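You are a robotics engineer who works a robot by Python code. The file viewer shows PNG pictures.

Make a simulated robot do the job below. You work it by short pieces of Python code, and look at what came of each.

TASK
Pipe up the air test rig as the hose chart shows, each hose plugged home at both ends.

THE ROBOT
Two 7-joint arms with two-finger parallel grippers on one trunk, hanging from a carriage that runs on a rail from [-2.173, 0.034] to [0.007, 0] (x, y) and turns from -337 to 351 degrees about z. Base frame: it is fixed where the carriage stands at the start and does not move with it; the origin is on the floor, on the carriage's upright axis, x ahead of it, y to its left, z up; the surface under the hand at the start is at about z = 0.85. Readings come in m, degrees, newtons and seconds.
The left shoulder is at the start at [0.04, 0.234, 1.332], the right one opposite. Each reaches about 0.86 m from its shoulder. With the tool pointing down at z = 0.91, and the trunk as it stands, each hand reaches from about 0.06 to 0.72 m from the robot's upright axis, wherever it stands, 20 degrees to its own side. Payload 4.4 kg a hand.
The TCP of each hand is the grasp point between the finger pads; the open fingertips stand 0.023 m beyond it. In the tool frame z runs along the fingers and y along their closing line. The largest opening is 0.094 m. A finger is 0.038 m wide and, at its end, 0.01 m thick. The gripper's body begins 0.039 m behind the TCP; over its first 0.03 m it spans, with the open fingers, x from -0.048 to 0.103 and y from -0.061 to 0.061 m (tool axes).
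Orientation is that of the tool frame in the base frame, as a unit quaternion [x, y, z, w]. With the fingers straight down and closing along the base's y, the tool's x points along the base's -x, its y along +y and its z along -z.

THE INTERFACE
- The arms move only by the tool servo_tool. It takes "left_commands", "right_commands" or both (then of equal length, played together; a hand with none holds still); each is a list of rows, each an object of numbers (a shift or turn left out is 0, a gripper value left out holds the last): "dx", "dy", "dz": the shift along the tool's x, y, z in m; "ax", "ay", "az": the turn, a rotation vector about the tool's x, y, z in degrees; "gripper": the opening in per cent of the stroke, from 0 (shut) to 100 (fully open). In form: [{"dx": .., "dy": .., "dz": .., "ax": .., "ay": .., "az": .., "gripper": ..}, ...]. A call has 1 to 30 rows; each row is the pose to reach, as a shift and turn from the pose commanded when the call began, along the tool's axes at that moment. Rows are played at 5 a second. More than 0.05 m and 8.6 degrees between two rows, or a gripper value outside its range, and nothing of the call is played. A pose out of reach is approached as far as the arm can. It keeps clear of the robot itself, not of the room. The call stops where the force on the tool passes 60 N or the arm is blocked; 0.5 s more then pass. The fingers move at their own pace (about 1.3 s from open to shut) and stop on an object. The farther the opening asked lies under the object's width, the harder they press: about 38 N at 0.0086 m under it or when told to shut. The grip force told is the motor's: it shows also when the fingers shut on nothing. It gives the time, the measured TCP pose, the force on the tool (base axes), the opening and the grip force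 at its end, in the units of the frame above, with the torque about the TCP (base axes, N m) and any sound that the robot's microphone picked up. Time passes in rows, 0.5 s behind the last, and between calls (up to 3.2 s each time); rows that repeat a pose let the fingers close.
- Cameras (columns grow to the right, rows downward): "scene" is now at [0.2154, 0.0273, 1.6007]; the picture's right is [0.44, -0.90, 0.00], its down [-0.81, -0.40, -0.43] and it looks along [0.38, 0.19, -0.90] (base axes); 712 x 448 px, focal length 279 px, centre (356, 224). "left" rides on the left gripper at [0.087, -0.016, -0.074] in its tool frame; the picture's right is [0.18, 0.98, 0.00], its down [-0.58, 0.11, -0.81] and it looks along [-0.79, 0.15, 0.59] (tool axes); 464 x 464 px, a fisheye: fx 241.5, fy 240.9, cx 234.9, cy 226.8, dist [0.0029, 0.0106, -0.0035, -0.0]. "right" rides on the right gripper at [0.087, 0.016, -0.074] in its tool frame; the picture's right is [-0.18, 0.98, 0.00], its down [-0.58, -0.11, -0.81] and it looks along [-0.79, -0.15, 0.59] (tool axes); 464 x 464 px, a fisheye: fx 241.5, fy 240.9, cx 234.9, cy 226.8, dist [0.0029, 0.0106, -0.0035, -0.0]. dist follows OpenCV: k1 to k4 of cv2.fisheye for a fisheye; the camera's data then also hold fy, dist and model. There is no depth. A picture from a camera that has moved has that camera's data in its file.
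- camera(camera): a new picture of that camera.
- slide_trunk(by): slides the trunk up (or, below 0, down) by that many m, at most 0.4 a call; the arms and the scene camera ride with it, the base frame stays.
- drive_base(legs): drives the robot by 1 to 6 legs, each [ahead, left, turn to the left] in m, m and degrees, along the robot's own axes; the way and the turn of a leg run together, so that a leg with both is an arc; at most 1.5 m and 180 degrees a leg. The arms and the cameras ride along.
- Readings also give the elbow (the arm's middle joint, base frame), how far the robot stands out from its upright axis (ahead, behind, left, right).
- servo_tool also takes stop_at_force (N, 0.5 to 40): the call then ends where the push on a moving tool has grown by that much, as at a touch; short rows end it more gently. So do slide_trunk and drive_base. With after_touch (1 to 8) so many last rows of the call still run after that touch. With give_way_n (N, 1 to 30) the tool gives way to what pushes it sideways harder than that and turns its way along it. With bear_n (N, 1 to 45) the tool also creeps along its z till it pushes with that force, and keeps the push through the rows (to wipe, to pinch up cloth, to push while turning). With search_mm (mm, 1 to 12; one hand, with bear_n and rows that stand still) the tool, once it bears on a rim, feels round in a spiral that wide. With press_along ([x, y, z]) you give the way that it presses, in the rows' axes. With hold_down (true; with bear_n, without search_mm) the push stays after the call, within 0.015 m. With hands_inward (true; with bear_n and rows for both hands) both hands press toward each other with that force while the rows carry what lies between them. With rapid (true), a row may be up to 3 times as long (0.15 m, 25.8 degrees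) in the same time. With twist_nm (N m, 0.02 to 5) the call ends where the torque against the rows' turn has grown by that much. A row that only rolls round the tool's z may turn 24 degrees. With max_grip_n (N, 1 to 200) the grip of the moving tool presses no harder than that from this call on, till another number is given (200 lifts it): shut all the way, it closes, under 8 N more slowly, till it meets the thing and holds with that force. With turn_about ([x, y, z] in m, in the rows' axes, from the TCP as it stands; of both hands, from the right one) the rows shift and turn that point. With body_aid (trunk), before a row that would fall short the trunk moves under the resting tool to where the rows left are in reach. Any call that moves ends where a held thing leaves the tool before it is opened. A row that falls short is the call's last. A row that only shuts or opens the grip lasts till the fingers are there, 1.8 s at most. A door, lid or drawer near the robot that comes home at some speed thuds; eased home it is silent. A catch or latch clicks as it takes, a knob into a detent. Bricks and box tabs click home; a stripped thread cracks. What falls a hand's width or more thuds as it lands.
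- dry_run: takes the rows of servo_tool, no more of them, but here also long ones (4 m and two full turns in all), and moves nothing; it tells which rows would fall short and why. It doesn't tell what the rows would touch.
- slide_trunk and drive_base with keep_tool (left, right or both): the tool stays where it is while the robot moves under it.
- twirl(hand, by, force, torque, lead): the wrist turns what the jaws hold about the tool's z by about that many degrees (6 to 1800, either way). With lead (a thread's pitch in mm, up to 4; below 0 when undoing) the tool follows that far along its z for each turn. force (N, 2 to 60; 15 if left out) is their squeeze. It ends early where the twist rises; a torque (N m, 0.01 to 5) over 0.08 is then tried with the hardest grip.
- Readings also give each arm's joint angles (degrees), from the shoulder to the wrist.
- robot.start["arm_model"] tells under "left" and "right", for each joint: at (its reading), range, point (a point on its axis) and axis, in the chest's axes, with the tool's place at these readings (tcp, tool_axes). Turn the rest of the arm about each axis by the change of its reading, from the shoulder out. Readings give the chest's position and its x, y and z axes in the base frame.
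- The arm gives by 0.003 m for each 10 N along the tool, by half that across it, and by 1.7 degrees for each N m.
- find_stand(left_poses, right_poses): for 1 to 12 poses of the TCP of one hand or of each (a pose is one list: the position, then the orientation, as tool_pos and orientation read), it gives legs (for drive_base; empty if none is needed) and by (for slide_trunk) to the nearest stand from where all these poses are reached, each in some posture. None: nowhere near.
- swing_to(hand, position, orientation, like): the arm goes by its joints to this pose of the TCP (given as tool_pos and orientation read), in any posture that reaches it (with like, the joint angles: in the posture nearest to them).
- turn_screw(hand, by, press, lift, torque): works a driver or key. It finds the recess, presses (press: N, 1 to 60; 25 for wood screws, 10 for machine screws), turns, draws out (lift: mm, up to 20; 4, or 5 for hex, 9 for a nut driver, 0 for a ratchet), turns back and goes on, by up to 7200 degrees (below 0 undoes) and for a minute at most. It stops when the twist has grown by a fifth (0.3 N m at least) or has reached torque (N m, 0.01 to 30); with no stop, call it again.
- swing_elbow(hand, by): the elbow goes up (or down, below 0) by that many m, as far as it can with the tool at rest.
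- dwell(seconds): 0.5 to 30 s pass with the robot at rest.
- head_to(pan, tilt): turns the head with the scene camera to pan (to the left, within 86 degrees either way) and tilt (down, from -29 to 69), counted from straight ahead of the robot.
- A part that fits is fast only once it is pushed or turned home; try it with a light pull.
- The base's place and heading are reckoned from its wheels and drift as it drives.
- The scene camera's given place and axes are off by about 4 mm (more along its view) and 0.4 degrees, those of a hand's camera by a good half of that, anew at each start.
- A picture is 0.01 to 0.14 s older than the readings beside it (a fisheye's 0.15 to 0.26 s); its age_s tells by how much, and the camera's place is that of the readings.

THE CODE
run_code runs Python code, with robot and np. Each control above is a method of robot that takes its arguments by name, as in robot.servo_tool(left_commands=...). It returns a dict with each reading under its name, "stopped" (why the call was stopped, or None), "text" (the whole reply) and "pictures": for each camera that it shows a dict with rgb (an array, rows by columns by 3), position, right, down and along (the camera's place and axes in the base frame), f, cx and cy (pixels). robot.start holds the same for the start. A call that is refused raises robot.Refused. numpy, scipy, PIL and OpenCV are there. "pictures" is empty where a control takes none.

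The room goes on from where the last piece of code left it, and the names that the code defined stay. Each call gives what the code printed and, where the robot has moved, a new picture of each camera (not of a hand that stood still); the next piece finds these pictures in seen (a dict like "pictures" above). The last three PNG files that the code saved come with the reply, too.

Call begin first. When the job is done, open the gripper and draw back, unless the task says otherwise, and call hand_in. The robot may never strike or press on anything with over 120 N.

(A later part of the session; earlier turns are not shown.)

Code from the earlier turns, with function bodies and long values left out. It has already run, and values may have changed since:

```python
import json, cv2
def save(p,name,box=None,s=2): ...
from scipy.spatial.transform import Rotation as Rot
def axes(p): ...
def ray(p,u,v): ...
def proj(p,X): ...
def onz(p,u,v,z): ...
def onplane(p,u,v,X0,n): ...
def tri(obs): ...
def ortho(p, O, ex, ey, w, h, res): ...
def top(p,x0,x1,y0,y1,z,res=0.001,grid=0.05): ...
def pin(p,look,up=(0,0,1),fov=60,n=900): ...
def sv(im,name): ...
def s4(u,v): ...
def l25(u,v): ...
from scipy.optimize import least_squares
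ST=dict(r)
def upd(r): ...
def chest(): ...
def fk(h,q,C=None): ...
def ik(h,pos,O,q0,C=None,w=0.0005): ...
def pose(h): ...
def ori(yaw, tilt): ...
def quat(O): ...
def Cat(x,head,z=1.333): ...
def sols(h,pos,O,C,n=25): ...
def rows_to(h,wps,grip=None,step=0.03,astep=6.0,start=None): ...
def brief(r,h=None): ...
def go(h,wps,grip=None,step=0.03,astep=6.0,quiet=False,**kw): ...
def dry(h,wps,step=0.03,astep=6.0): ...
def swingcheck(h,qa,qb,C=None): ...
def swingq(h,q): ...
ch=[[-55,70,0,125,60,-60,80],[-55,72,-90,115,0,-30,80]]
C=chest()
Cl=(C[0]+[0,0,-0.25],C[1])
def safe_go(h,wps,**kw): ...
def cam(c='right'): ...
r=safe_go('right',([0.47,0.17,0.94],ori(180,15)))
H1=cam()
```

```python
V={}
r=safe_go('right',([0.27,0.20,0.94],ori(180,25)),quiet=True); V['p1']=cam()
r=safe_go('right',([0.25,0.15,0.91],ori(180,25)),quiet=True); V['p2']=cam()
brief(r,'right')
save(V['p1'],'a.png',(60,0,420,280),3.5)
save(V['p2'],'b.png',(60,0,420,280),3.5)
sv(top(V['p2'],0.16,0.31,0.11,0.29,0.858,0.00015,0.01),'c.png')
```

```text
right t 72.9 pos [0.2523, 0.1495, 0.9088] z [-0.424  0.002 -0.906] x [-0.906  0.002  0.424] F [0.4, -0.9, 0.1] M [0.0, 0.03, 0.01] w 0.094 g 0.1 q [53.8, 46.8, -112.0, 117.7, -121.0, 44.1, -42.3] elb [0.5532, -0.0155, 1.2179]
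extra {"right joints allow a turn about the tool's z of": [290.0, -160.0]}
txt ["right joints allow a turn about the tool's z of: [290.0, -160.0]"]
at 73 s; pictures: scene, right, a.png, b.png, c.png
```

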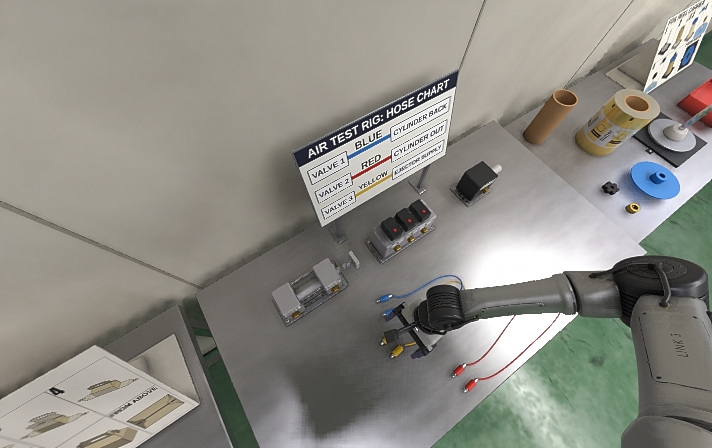

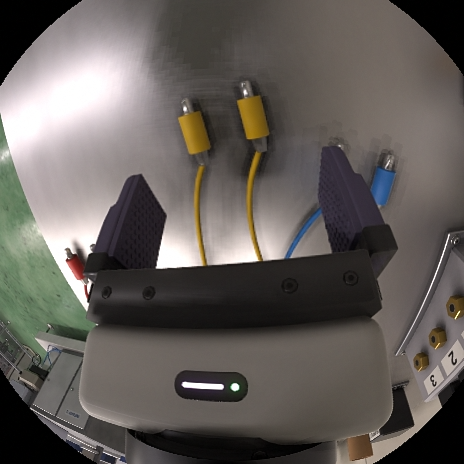

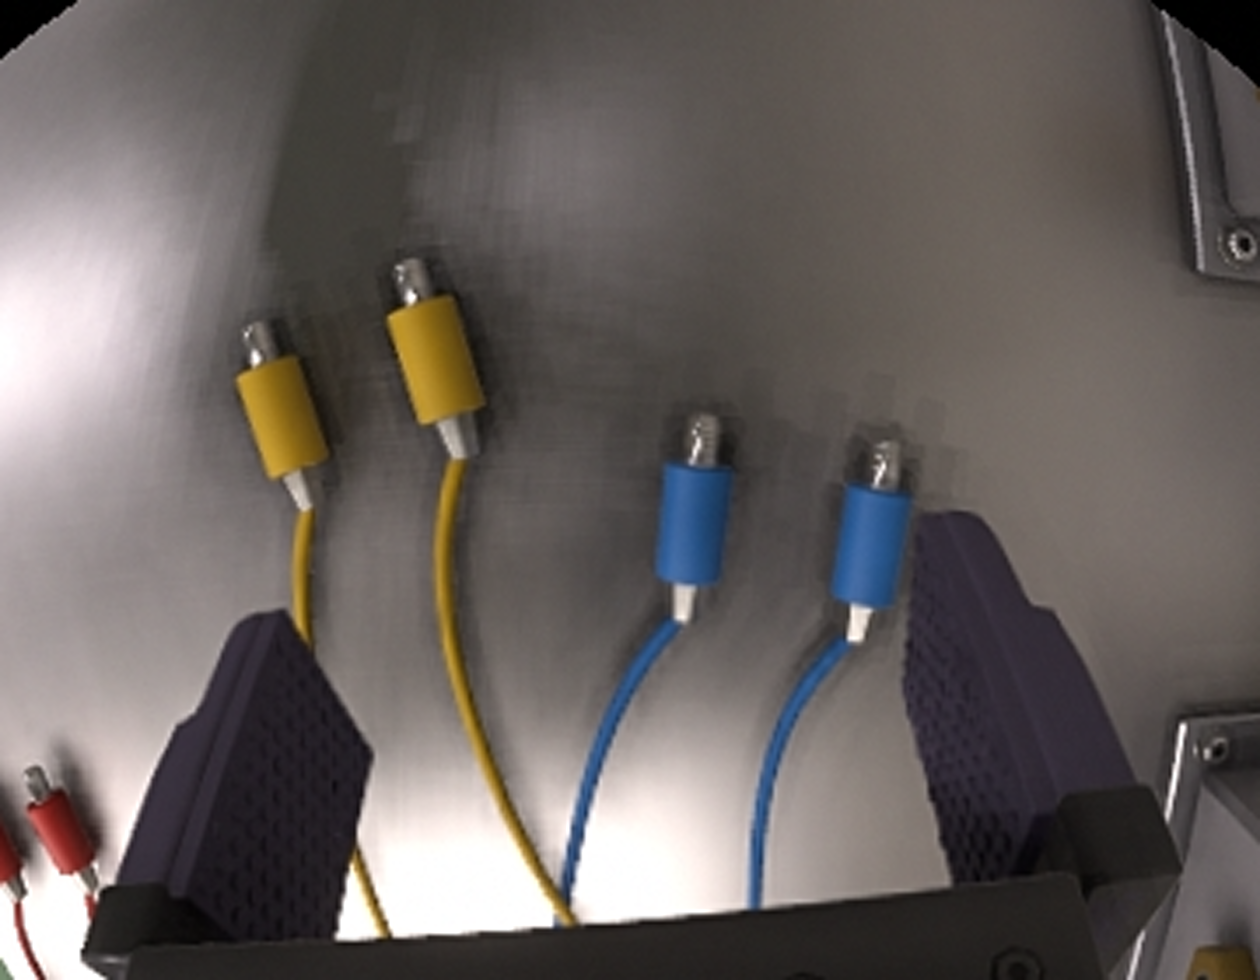

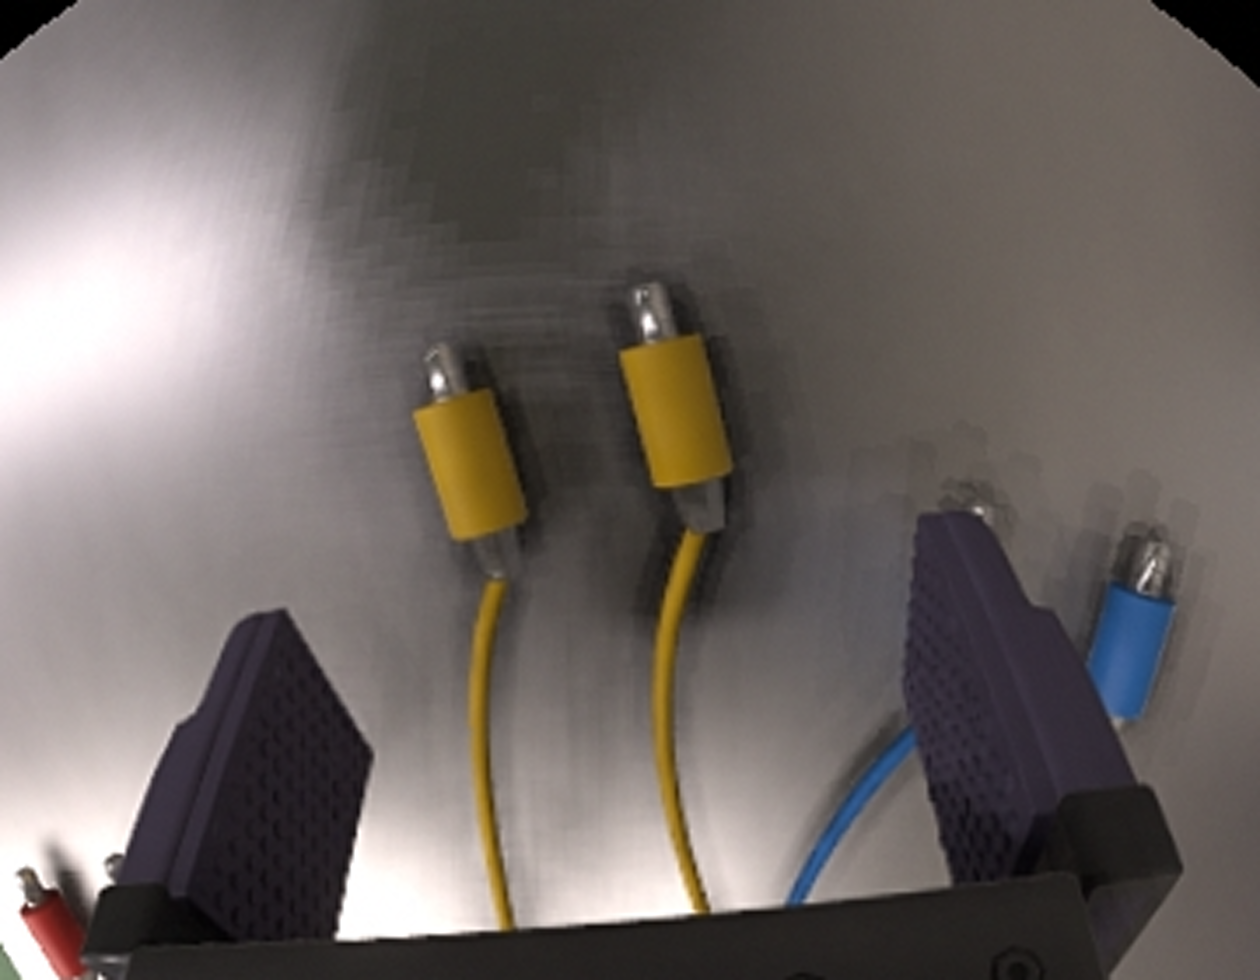

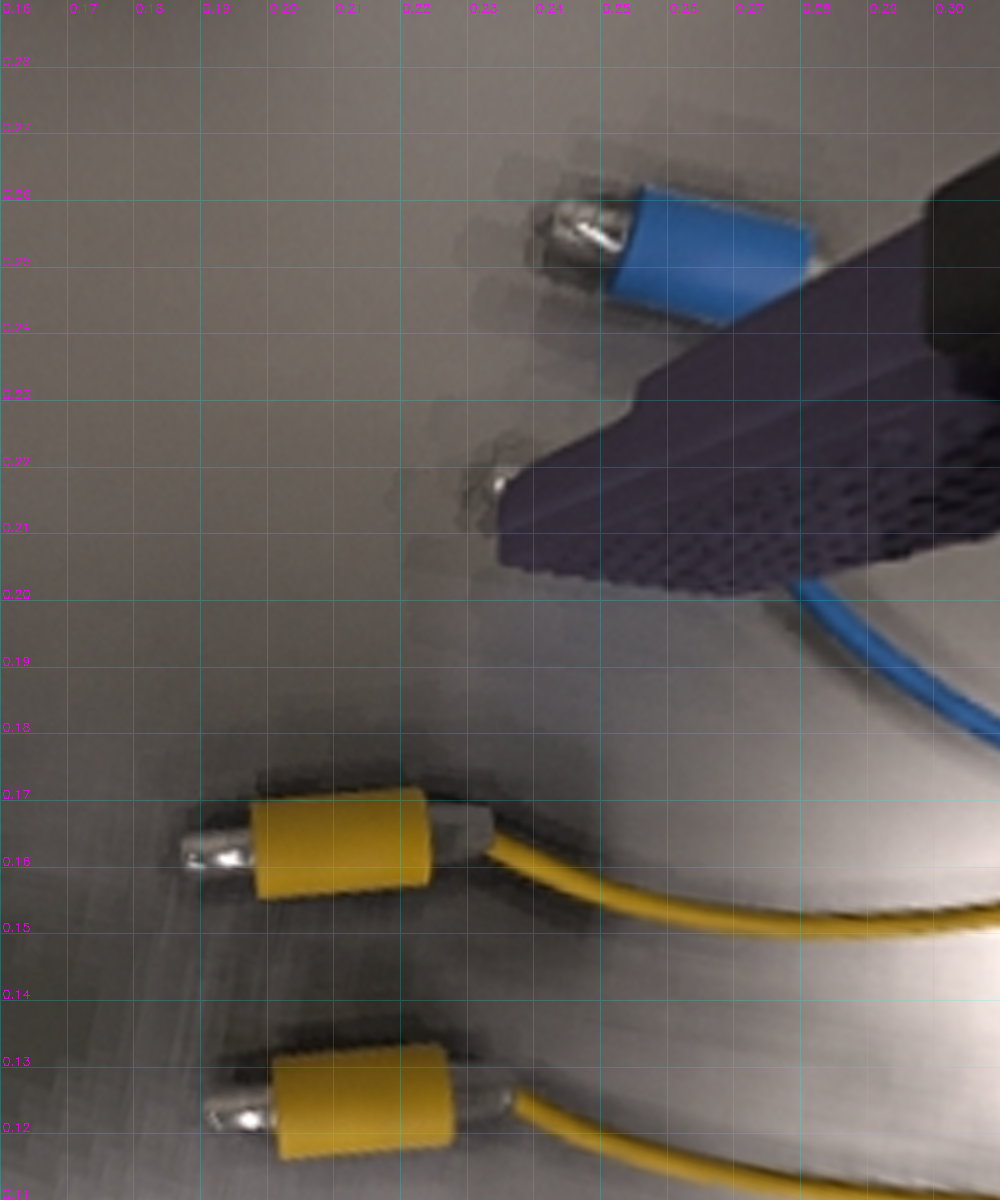

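```python
r=safe_go('right',[([0.33,0.17,0.97],ori(160,25)),([0.40,0.24,0.97],ori(100,35))]); 
r=safe_go('right',([0.415,0.27,0.93],ori(90,50))); V['v1']=cam()
save(V['v1'],'a.png',(60,0,420,280),3.5)
r=safe_go('right',([0.49,0.29,0.92],ori(110,45))); V['v2']=cam()
save(V['v2'],'b.png',(60,0,420,280),3.5)
```

```text
right t 76.6 pos [0.3962, 0.2424, 0.969] z [-0.103  0.566 -0.818] x [-0.143  0.805  0.575] F [0.2, 0.1, 1.0] M [0.01, 0.04, 0.0] w 0.094 g 0.1 q [38.4, 60.2, -81.3, 118.2, -151.6, 40.1, 35.8] elb [0.5606, -0.1161, 1.2275]
extra {"right joints allow a turn about the tool's z of": [220.0, -230.0]}
txt ["right joints allow a turn about the tool's z of: [220.0, -230.0]"]
right t 78.1 pos [0.4164, 0.27, 0.931] z [-0.001  0.766 -0.643] x [-0.003  0.643  0.766] F [-0.3, 0.5, -0.5] M [-0.03, 0.01, -0.01] w 0.094 g 0.0 q [5.9, 47.1, -43.9, 108.0, -163.9, 30.9, 27.6] elb [0.474, -0.164, 1.1236]
extra {"right joints allow a turn about the tool's z of": [210.0, -200.0]}
txt ["right joints allow a turn about the tool's z of: [210.0, -200.0]"]
right t 79.5 pos [0.4894, 0.2882, 0.9194] z [-0.241  0.668 -0.704] x [-0.238  0.663  0.71 ] F [-0.3, 0.1, -0.3] M [-0.02, 0.0, 0.02] w 0.094 g 0.0 q [41.6, 56.2, -83.0, 90.7, -96.7, 14.1, -28.0] elb [0.5595, -0.086, 1.2203]
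extra {"right joints allow a turn about the tool's z of": [210.0, -220.0]}
txt ["right joints allow a turn about the tool's z of: [210.0, -220.0]"]
at 80 s; pictures: scene, right, a.png, b.png
```

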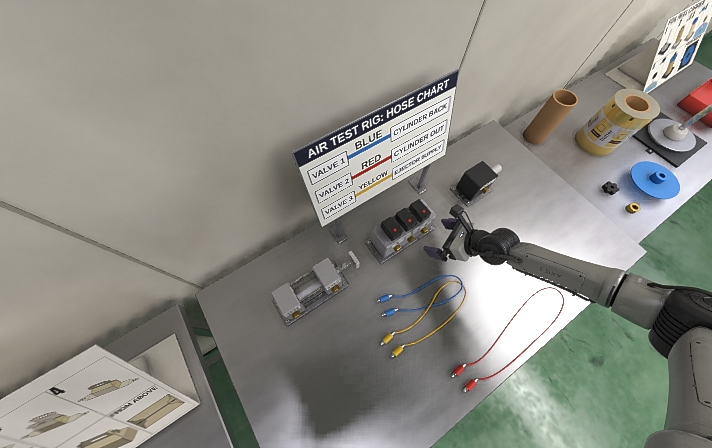

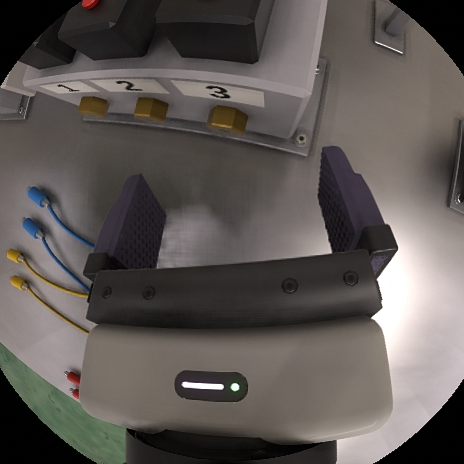

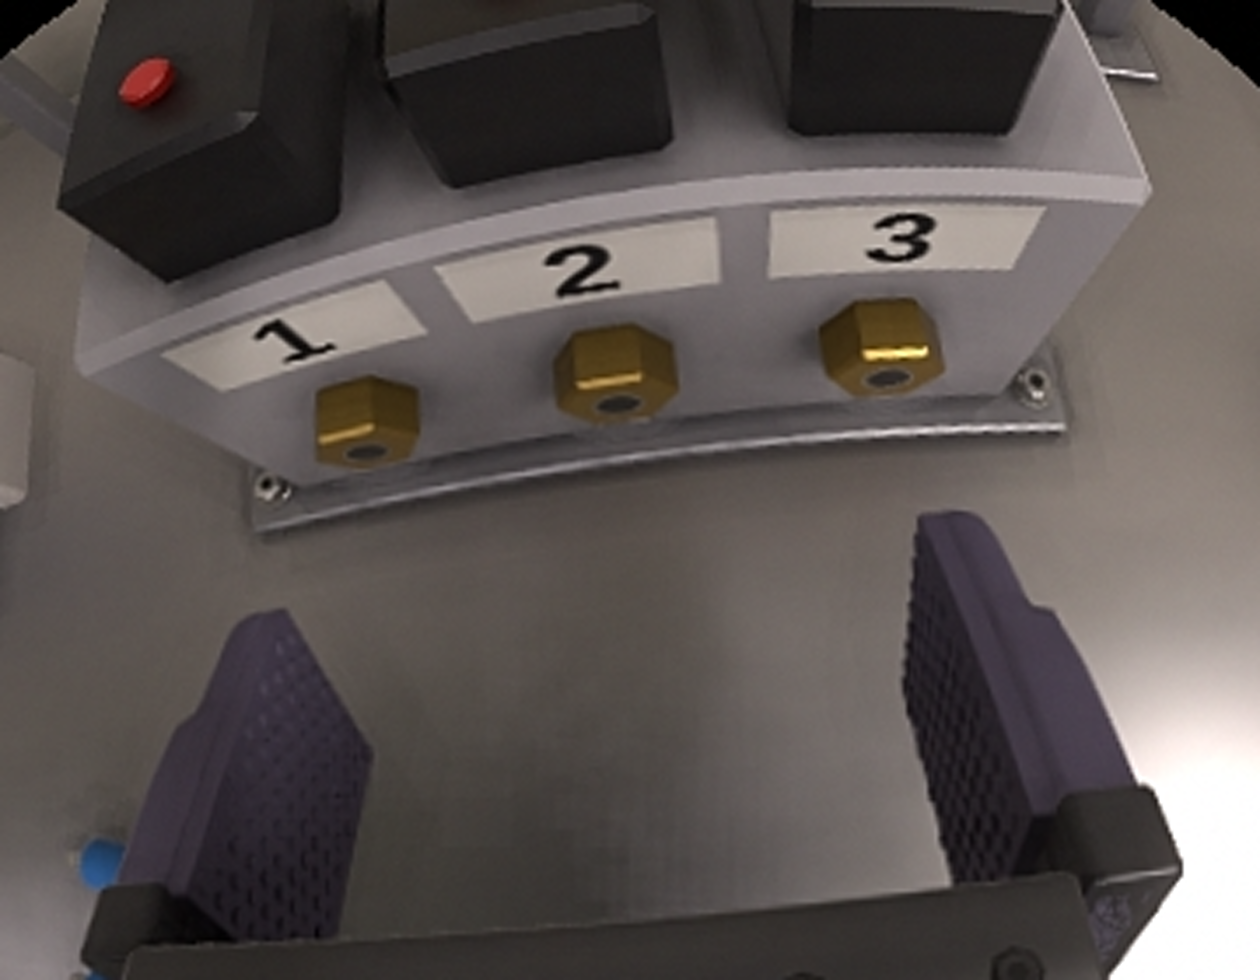

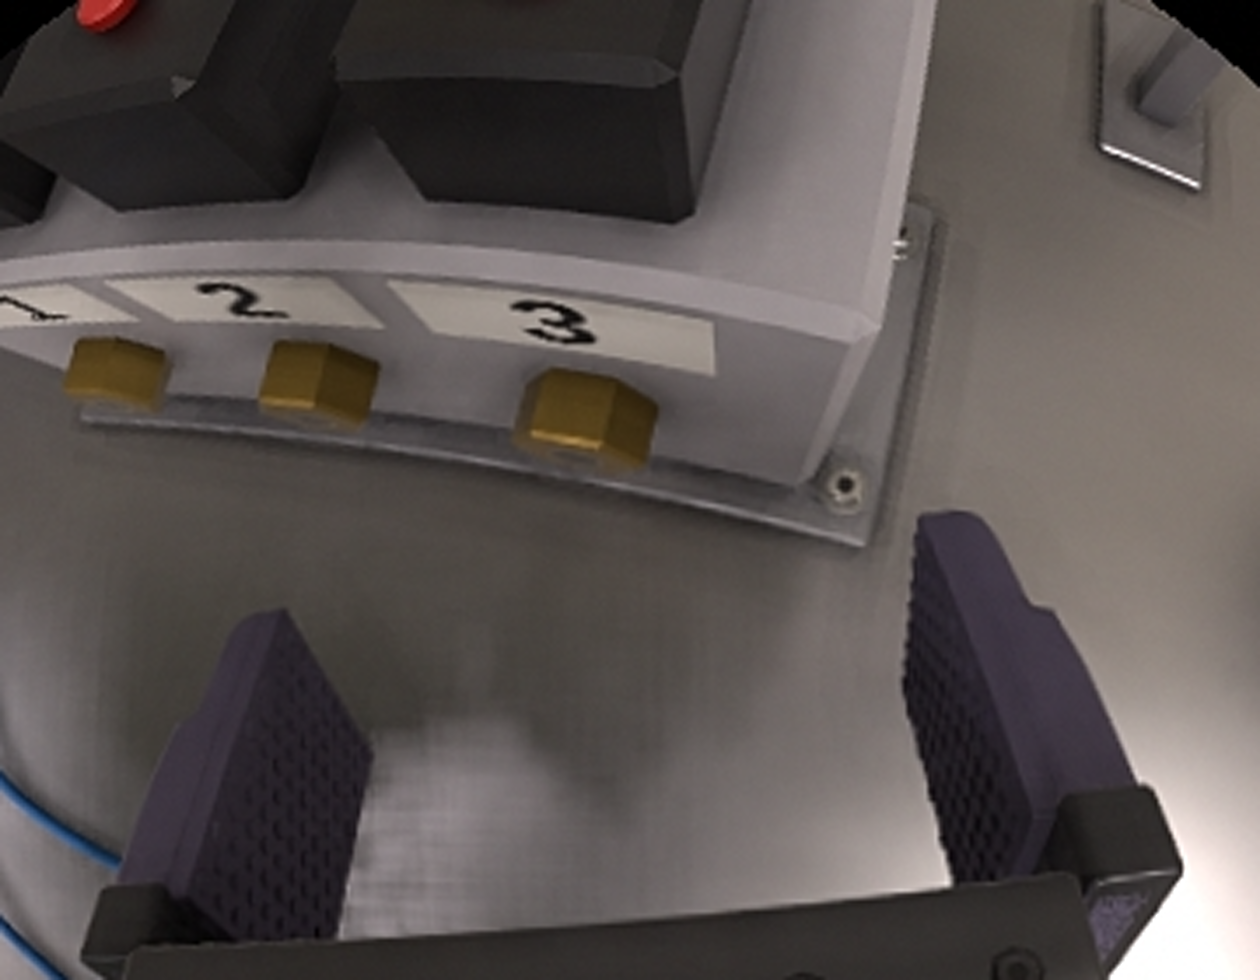

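```python
for nm,pos,O in [('v3',[0.50,0.22,0.915],ori(115,58)),('v4',[0.46,0.25,0.96],ori(100,35)),('v5',[0.44,0.255,0.90],ori(135,45)),('v6',[0.60,0.24,0.93],ori(90,50)),('e1',[0.714,0.25,0.91],ori(90,55)),('e2',[0.66,0.26,0.90],ori(70,50)),('e3',[0.70,0.25,0.95],ori(95,40))]:
    try:
        r=safe_go('right',(pos,O),quiet=True); robot.dwell(seconds=0.5); V[nm]=cam(); print(nm,r['right_tool_pos'],r['right_joint angles'],r['stopped'])
    except RuntimeError: pass
ks=[k for k in('v3','v4','v5','v6','e1','e2','e3') if k in V]
tiles=[cv2.resize(V[k]['rgb'][:280],None,fx=1.5,fy=1.5,interpolation=cv2.INTER_CUBIC) for k in ks]
if len(tiles)%2: tiles.append(tiles[0]*0)
sv(np.vstack([np.hstack(tiles[i:i+2]) for i in range(0,len(tiles),2)]),'a.png')
```

```text
v3 [0.5001, 0.2211, 0.9156] [11.1, 57.8, -47.9, 89.4, -50.8, 24.1, -90.5] None
v4 [0.4588, 0.2489, 0.9604] [33.0, 61.4, -70.7, 109.4, -136.5, 35.3, 17.5] None
v5 [0.442, 0.2546, 0.9008] [35.9, 54.8, -77.5, 89.0, -68.6, 29.4, -75.8] None
v6 [0.5979, 0.2396, 0.9299] [43.6, 64.5, -88.5, 86.8, -64.4, -1.0, -46.9] None
e1 [0.7166, 0.2495, 0.9102] [25.7, 48.0, -39.8, 51.7, -51.8, 33.2, -85.6] None
e2 [0.6608, 0.2619, 0.8989] [53.5, 56.7, -103.7, 74.3, -38.9, -13.6, -51.5] None
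e3 [0.6972, 0.2505, 0.9519] [54.8, 60.6, -91.2, 66.5, -47.4, 23.9, -65.0] None
at 95 s; pictures: scene, right, a.png
```

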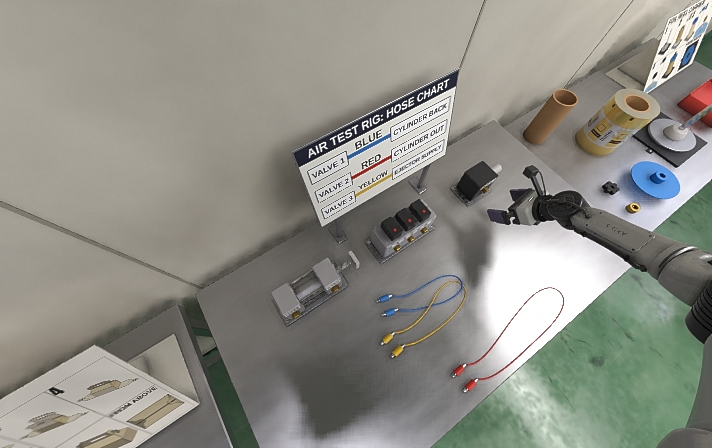

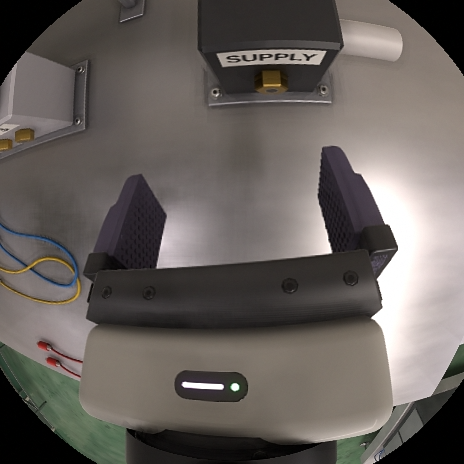

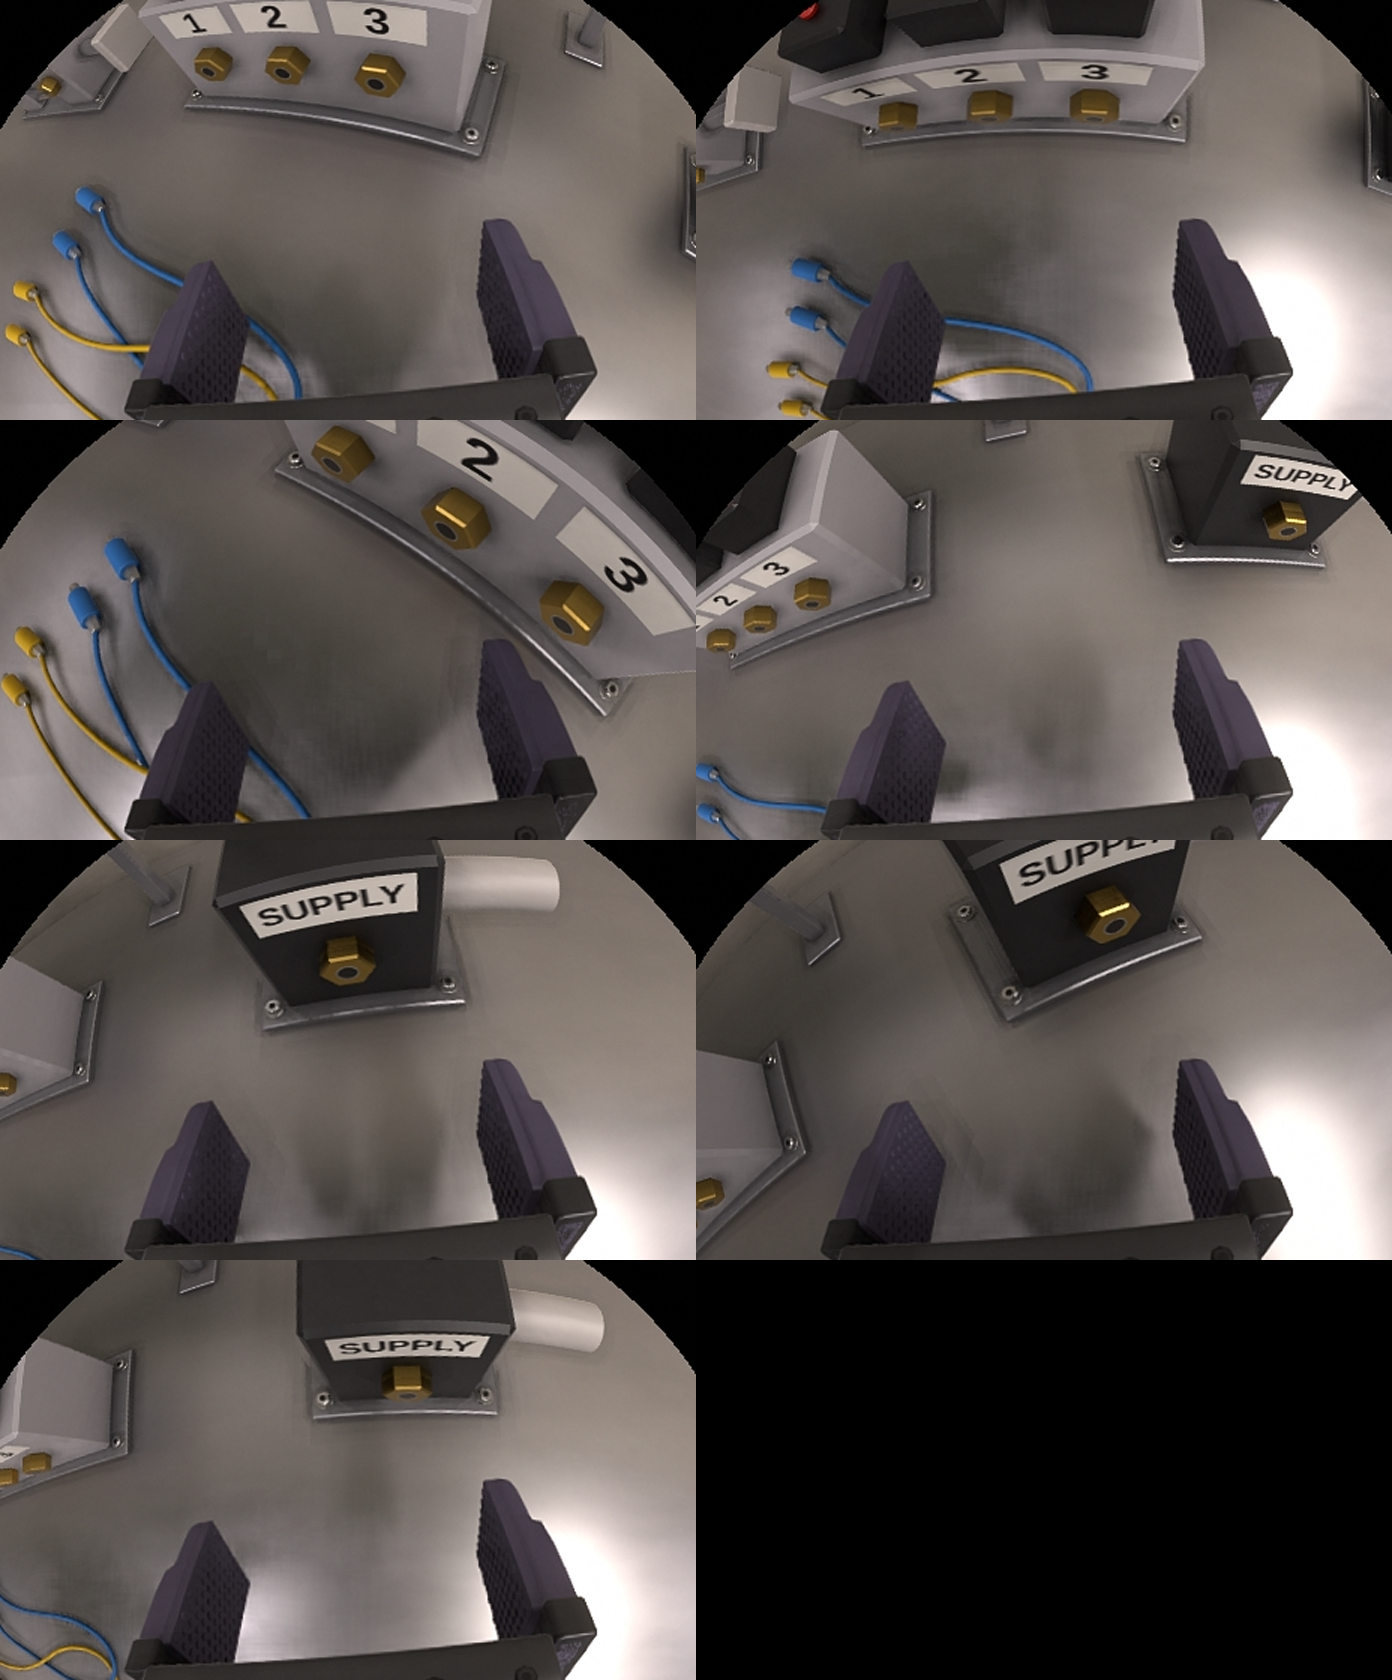

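```python
V['h1']=H1
raw={'v3':(1.5,0,0,0,{'P1':(208,70),'P2':(283,72),'P3':(378,80),'SVr':(471,134),'SVrb':(492,66)}),
'v4':(1.5,696,0,0,{'SVl':(868,130),'SVr':(1175,121)}),
'v5':(1.5,0,420,0,{'P1':(332,465),'P2':(446,527),'P3':(562,623),'SVl':(295,459),'SVr':(611,689)}),
'v6':(1.5,696,420,0,{'P3':(812,604),'E':(1287,531),'SVr':(917,582),'SVrb':(920,503),'SElb':(1155,463),'SEl':(1178,542),'SEr':(1314,549)}),
'e1':(1.5,0,840,0,{'E':(349,972),'SEl':(273,1007),'SEr':(449,984),'SVr':(80,1070),'SVrb':(91,995)}),
'e2':(1.5,696,840,0,{'E':(1114,923),'SEl':(1009,993),'SEr':(1182,923),'SElb':(965,911),'SVr':(790,1143),'SVrb':(769,1060)}),
'e3':(1.5,0,1260,0,{'E':(407,1395),'SEl':(323,1398),'SEr':(486,1395),'SVr':(117,1442),'SVrb':(121,1364)}),
'v1':(3.5,0,0,60,{'P1':(367,452),'P2':(618,404),'P3':(886,378),'SVl':(268,486),'SVr':(1036,383)}),
'v2':(3.5,0,0,60,{'SVr':(845,485)}),
'h1':(2.5,0,0,0,{'P3':(1120,401),'P2':(1149,240),'SVr':(1056,461)}),
'p1':(3.5,0,0,60,{'SVl':(1217,748)})}
def refine_dark(p,u,v,rad=2.2):
    g=p['rgb'].astype(np.float32).mean(2)
    for _ in range(4):
        pa=cv2.getRectSubPix(g,(9,9),(float(u),float(v))); pa=cv2.resize(pa,None,fx=5,fy=5,interpolation=cv2.INTER_CUBIC)
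        yy,xx=(np.mgrid[0:45,0:45]-22)/5.; m=np.hypot(xx,yy)<rad
        w=np.clip(np.percentile(pa[m],50)-pa,0,None)*m
        u+=(w*xx).sum()/w.sum(); v+=(w*yy).sum()/w.sum()
    return u,v
def refine_hole(p,u,v):
    im=p['rgb'].astype(np.float32)
    pa=cv2.getRectSubPix(im,(25,25),(float(u),float(v))); pa=cv2.resize(pa,None,fx=6,fy=6,interpolation=cv2.INTER_CUBIC)
    s=(pa[...,0]-pa[...,2])/(pa.sum(2)+10)
    c=s[70:80,70:80].mean(); thr=(c+np.percentile(s,80))/2
    n,lab=cv2.connectedComponents((s<thr).astype(np.uint8)); m=lab==lab[75,75]
    if lab[75,75]==0 or m[0].any() or m[-1].any() or m[:,0].any() or m[:,-1].any(): return u,v,False
    yy,xx=np.nonzero(m); return u+(xx.mean()-74.5)/6,v+(yy.mean()-74.5)/6,True
OBS=[];tl=[]
for k,(s,ox,oy,cx0,d) in raw.items():
    for f,(a,b) in d.items():
        u=cx0+(a-ox+.5)/s-.5; v=(b-oy+.5)/s-.5
        if f[0]=='S': u2,v2=refine_dark(V[k],u,v); ok=np.hypot(u2-u,v2-v)<1.2
        else: u2,v2,ok=refine_hole(V[k],u,v)
        if not ok: u2,v2=u,v
        OBS.append((k,f,u2,v2))
        pa=cv2.resize(cv2.getRectSubPix(V[k]['rgb'].astype(np.uint8),(21,21),(float(u2),float(v2))),None,fx=7,fy=7,interpolation=cv2.INTER_CUBIC)
        cv2.drawMarker(pa,(73,73),(0,255,0) if ok else (255,0,0),0,9,1); cv2.putText(pa,k+f,(2,12),0,0.45,(0,255,255)); tl.append(pa)
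while len(tl)%9: tl.append(tl[0]*0)
sv(np.vstack([np.hstack(tl[i:i+9]) for i in range(0,len(tl),9)]),'a.png')
for k,p in V.items():
    print(k,(p['O'].T@(p['position']-p['T'])).round(4),(p['O'].T@axes(p)).round(3).T.ravel())
```

```text
p1 [ 0.0894  0.0173 -0.0724] [-0.185  0.983 -0.002 -0.582 -0.111 -0.805 -0.792 -0.148  0.593]
p2 [ 0.0888  0.0163 -0.0731] [-0.184  0.983  0.001 -0.579 -0.108 -0.808 -0.794 -0.149  0.589]
v1 [ 0.0867  0.0157 -0.074 ] [-0.184  0.983 -0.001 -0.583 -0.11  -0.805 -0.791 -0.148  0.594]
v2 [ 0.0883  0.0153 -0.0723] [-0.184  0.983 -0.001 -0.579 -0.109 -0.808 -0.794 -0.148  0.589]
v3 [ 0.0876  0.0165 -0.0733] [-0.184  0.983  0.    -0.58  -0.108 -0.808 -0.794 -0.148  0.59 ]
v4 [ 0.0873  0.0151 -0.0723] [-0.184  0.983  0.002 -0.58  -0.107 -0.808 -0.794 -0.15   0.59 ]
v5 [ 0.088  0.015 -0.072] [-0.187  0.982 -0.004 -0.582 -0.114 -0.805 -0.791 -0.148  0.593]
v6 [ 0.0865  0.015  -0.0729] [-0.182  0.983 -0.001 -0.582 -0.109 -0.806 -0.793 -0.146  0.592]
e1 [ 0.0876  0.015  -0.0724] [-0.182  0.983  0.    -0.58  -0.108 -0.807 -0.794 -0.147  0.59 ]
e2 [ 0.088   0.0141 -0.075 ] [-0.183  0.983 -0.    -0.582 -0.109 -0.806 -0.792 -0.148  0.592]
e3 [ 0.0876  0.0158 -0.0711] [-0.185  0.983  0.001 -0.584 -0.109 -0.804 -0.79  -0.149  0.594]
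h1 [ 0.0877  0.0168 -0.0746] [-0.185  0.983 -0.001 -0.581 -0.11  -0.806 -0.792 -0.149  0.591]
at 95 s; pictures: a.png
```

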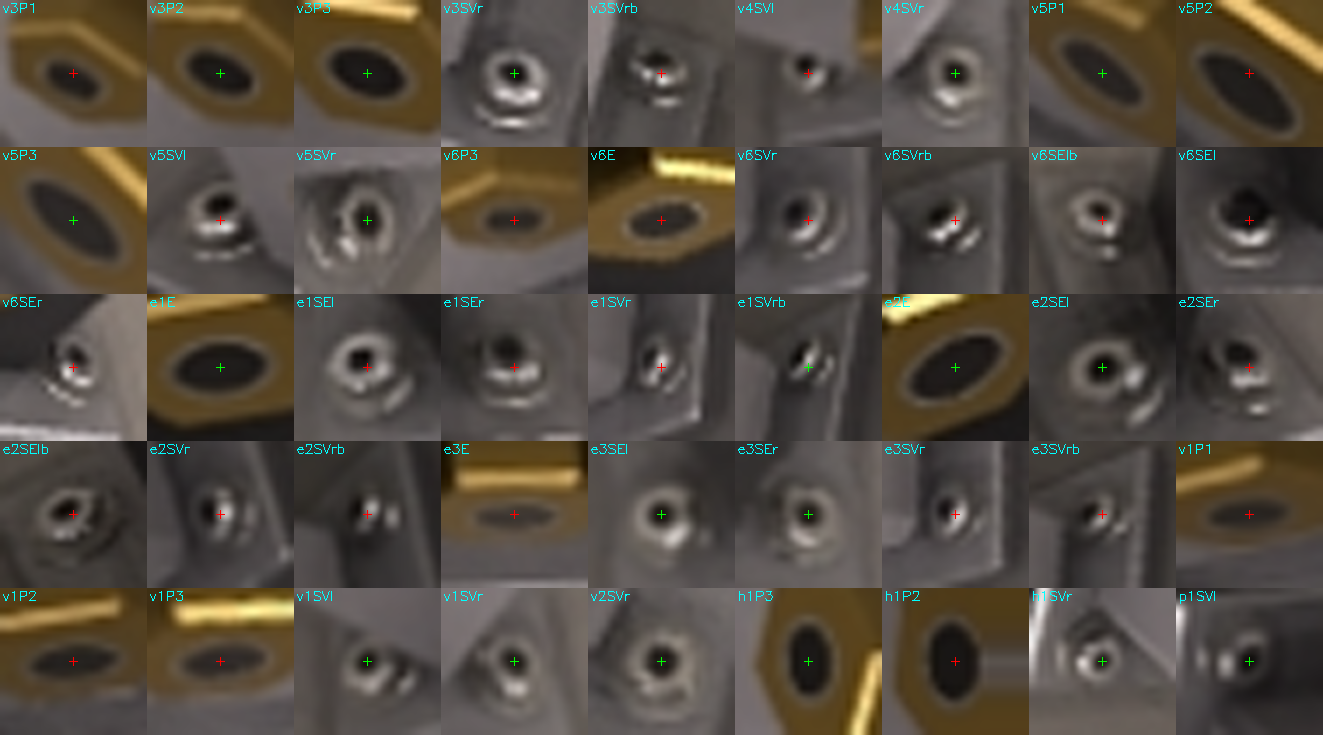

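```python
fix={'v3P1':(0,7),'v3SVrb':(-4,-5),'v4SVl':(-2,-5),'v5P2':(2,18),'v5SVl':(0,-15),'v6E':(2,0),'v6SVr':(-8,-7),'v6SVrb':(-12,-7),'v6SElb':(-4,-7),'v6SEl':(0,-12),'v6SEr':(-1,-7),'e1SEl':(-6,-8),'e1SEr':(-6,-17),'e1SVr':(-8,-7),'e1SVrb':(-6,-7),'e2SEr':(-10,-12),'e2SElb':(-7,-4),'e2SVr':(-9,-3),'e2SVrb':(-6,-5),'e3E':(0,3),'e3SVr':(-7,-6),'e3SVrb':(-9,-3),'v1P3':(3,0),'v1SVl':(0,2),'p1SVl':(-2,-4)}
OB=[(k,f,u+fix.get(k+f,(0,0))[0]/7,v+fix.get(k+f,(0,0))[1]/7) for k,f,u,v in OBS]
feats=sorted(set(o[1] for o in OB))
X0={f:tri([(V[k],u,v) for k,ff,u,v in OB if ff==f])[0] for f in feats}
Rn=Rot.from_matrix([p['O'].T@axes(p) for p in V.values()]).mean().as_matrix(); tn=np.mean([p['O'].T@(p['position']-p['T']) for p in V.values()],0)
print(tn,Rn.T)
def corr(p,c,mode='cam'):
    q=dict(p)
    if mode=='cam': A=axes(p); o=np.array(p['position'])
    else: A=p['O']@Rn; o=p['T']+p['O']@tn
    q['position']=o+A@(Rn.T@c[:3]); A=A@Rot.from_rotvec(c[3:6]).as_matrix()
    q['right'],q['down'],q['along']=A.T
    return q
for mode in('cam','tcp'):
    def res(x):
        c=x[:6]; X=x[6:].reshape(-1,3); Q={k:corr(V[k],c,mode) for k in raw}
        return np.r_[np.concatenate([proj(Q[k],X[feats.index(f)])-(u,v) for k,f,u,v in OB]),c[:3]/0.003*0.5,c[3:]/np.radians(0.4)*0.5]
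    x0=np.r_[np.zeros(6),np.concatenate([X0[f] for f in feats])]
    s=least_squares(res,x0,loss='soft_l1',x_scale=0.001)
    print(mode,'rms0',np.sqrt(np.mean(res(x0)[:-6]**2)),'rms',np.sqrt(np.mean(res(s.x)[:-6]**2)),s.x[:3]*1000,np.degrees(s.x[3:6]))
    cov=np.linalg.inv(s.jac.T@s.jac)*np.mean(res(s.x)[:-6]**2); print('sd',np.sqrt(np.diag(cov))[:3]*1000,np.degrees(np.sqrt(np.diag(cov))[3:6]))
    for i,f in enumerate(feats): print('  ',f,s.x[6+3*i:9+3*i])
    if mode=='cam': CC=s.x[:6].copy(); FX={f:s.x[6+3*i:9+3*i].copy() for i,f in enumerate(feats)}
```

```text
[ 0.0878  0.0157 -0.0729] [[-0.1842  0.9829 -0.0005]
 [-0.5813 -0.1093 -0.8063]
 [-0.7926 -0.1482  0.5915]]
cam rms0 0.9622402039318674 rms 0.5244127344914928 [0.7301 3.4994 1.0713] [-0.0228 -0.2742 -0.0466]
sd [0.8077 0.5318 0.5849] [0.1701 0.1017 0.0881]
   E [0.7221 0.3291 0.8968]
   P1 [0.3724 0.3346 0.8976]
   P2 [0.4225 0.3337 0.8977]
   P3 [0.4724 0.3331 0.897 ]
   SEl [0.6753 0.345  0.8577]
   SElb [0.676  0.407  0.8582]
   SEr [0.7693 0.3437 0.8562]
   SVl [0.3248 0.3511 0.8567]
   SVr [0.5194 0.3476 0.857 ]
   SVrb [0.5202 0.4111 0.856 ]
tcp rms0 1.4307201269206256 rms 0.7769089245173142 [2.5604 3.1754 0.4458] [-0.4826 -0.0051  0.5542]
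sd [1.2839 0.8802 1.0322] [0.2856 0.1665 0.151 ]
   E [0.7236 0.3274 0.8992]
   P1 [0.3729 0.3356 0.8974]
   P2 [0.4231 0.3348 0.8972]
   P3 [0.4735 0.3336 0.8978]
   SEl [0.6775 0.3433 0.8599]
   SElb [0.6794 0.4086 0.8556]
   SEr [0.7709 0.3414 0.8583]
   SVl [0.3281 0.3506 0.859 ]
   SVr [0.5216 0.3477 0.8576]
   SVrb [0.5222 0.4122 0.855 ]
at 95 s; pictures: none, as the robot has not moved
```

```python
def toolcam(c):
    A=Rn@Rot.from_rotvec(c[3:6]).as_matrix(); q=dict(V['v1']); q['position']=tn+c[:3]; q['right'],q['down'],q['along']=A.T; return q
padobs=[((0.019,0.047,0.023),(920,516)),((-0.019,0.047,0.023),(903,685)),((0.019,-0.047,0.023),(286,609)),((-0.019,-0.047,0.023),(373,756))]
padobs=[(np.array(X),np.array([60+(a+.5)/3.5-.5,(b+.5)/3.5-.5])) for X,(a,b) in padobs]
for c in (np.zeros(6),CC):
    print([(proj(toolcam(c),X)-uv).round(1).tolist() for X,uv in padobs])
def res(x):
    c=x[:6]; X=x[6:].reshape(-1,3); Q={k:corr(V[k],c,'cam') for k in raw}
    return np.r_[np.concatenate([proj(Q[k],X[feats.index(f)])-(u,v) for k,f,u,v in OB]),np.concatenate([proj(toolcam(c),X)-uv for X,uv in padobs])*0.7,c[:3]/0.003*0.5,c[3:]/np.radians(0.3)*0.5]
s=least_squares(res,x0,loss='soft_l1',x_scale=0.001); print(s.x[:3]*1000,np.degrees(s.x[3:6]),res(s.x)[-14:-6]/0.7,np.sqrt(np.mean(res(s.x)[:-14]**2)))
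CC=s.x[:6].copy(); FX={f:s.x[6+3*i:9+3*i].copy() for i,f in enumerate(feats)}
for f in feats: print(f,FX[f])
def cc(p): return corr(p,CC,'cam')
def gridimg(im,res,step=0.005,col=(0,255,255)):
    im=im.copy(); ov=im.copy(); h,w=im.shape[:2]
    for k in range(-40,41):
        u=int(round(w/2+k*step/res)); v=int(round(h/2+k*step/res)); c=(255,0,0) if k==0 else col
        cv2.line(ov,(u,0),(u,h),c,1); cv2.line(ov,(0,v),(w,v),c,1)
    return cv2.addWeighted(im,0.7,ov,0.3,0)
a=gridimg(ortho(cc(V['v3']),FX['P3'],[1,0,0],[0,0,-1],0.05,0.05,0.0001),0.0001)
b=gridimg(ortho(cc(V['v2']),FX['P3']+[0,0,0.009],[1,0,0],[0,-1,0],0.05,0.05,0.0001),0.0001)
c=gridimg(ortho(cc(V['e2']),FX['E'],[1,0,0],[0,0,-1],0.05,0.05,0.0001),0.0001)
d=gridimg(ortho(cc(V['p2']),[0.21,0.165,0.857],[1,0,0],[0,-1,0],0.05,0.05,0.0001),0.0001)
sv(np.vstack([np.hstack([a,b]),np.hstack([c,d])]),'a.png')
def v35(k,a,b): return (cc(V[k]),60+(a+.5)/3.5-.5,(b+.5)/3.5-.5)
print('block corner',tri([v35('v1',1147,195),v35('v2',868,333)]))
print('label3 lower right',tri([v35('v1',1012,268),v35('v2',714,373)]))
print('solenoid3 bottom right',tri([v35('v1',1008,134),v35('v2',678,222)]))
print('plug Y1 front',tri([v35('p1',421,305),v35('p2',661,343)]))
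```

```text
[[2.2, -4.5], [2.1, 0.0], [2.0, -3.8], [3.1, -2.0]]
[[-3.0, -1.5], [-2.0, 2.7], [-2.3, -0.4], [-0.4, 0.5]]
[1.5683 2.5119 0.6468] [-0.0918 -0.1353 -0.011 ] [-1.9344 -1.1082 -1.2715  2.6301 -0.499  -0.3784  0.9678  0.3858] 0.5358253988628302
E [0.7214 0.3292 0.8978]
P1 [0.3714 0.3346 0.8978]
P2 [0.4218 0.3336 0.8981]
P3 [0.4719 0.333  0.8976]
SEl [0.6748 0.345  0.8585]
SElb [0.6754 0.4068 0.8592]
SEr [0.7687 0.3437 0.8571]
SVl [0.3245 0.3507 0.8576]
SVr [0.519  0.3475 0.8575]
SVrb [0.5199 0.4111 0.8564]
block corner (array([0.51  , 0.3462, 0.9414]), [0.2, 0.2])
label3 lower right (array([0.4924, 0.3442, 0.9202]), [0.5, 0.5])
solenoid3 bottom right (array([0.4871, 0.3533, 0.9459]), [0.3, 0.3])
plug Y1 front (array([0.1955, 0.1655, 0.8565]), [1.4, 1.4])
at 95 s; pictures: a.png
```

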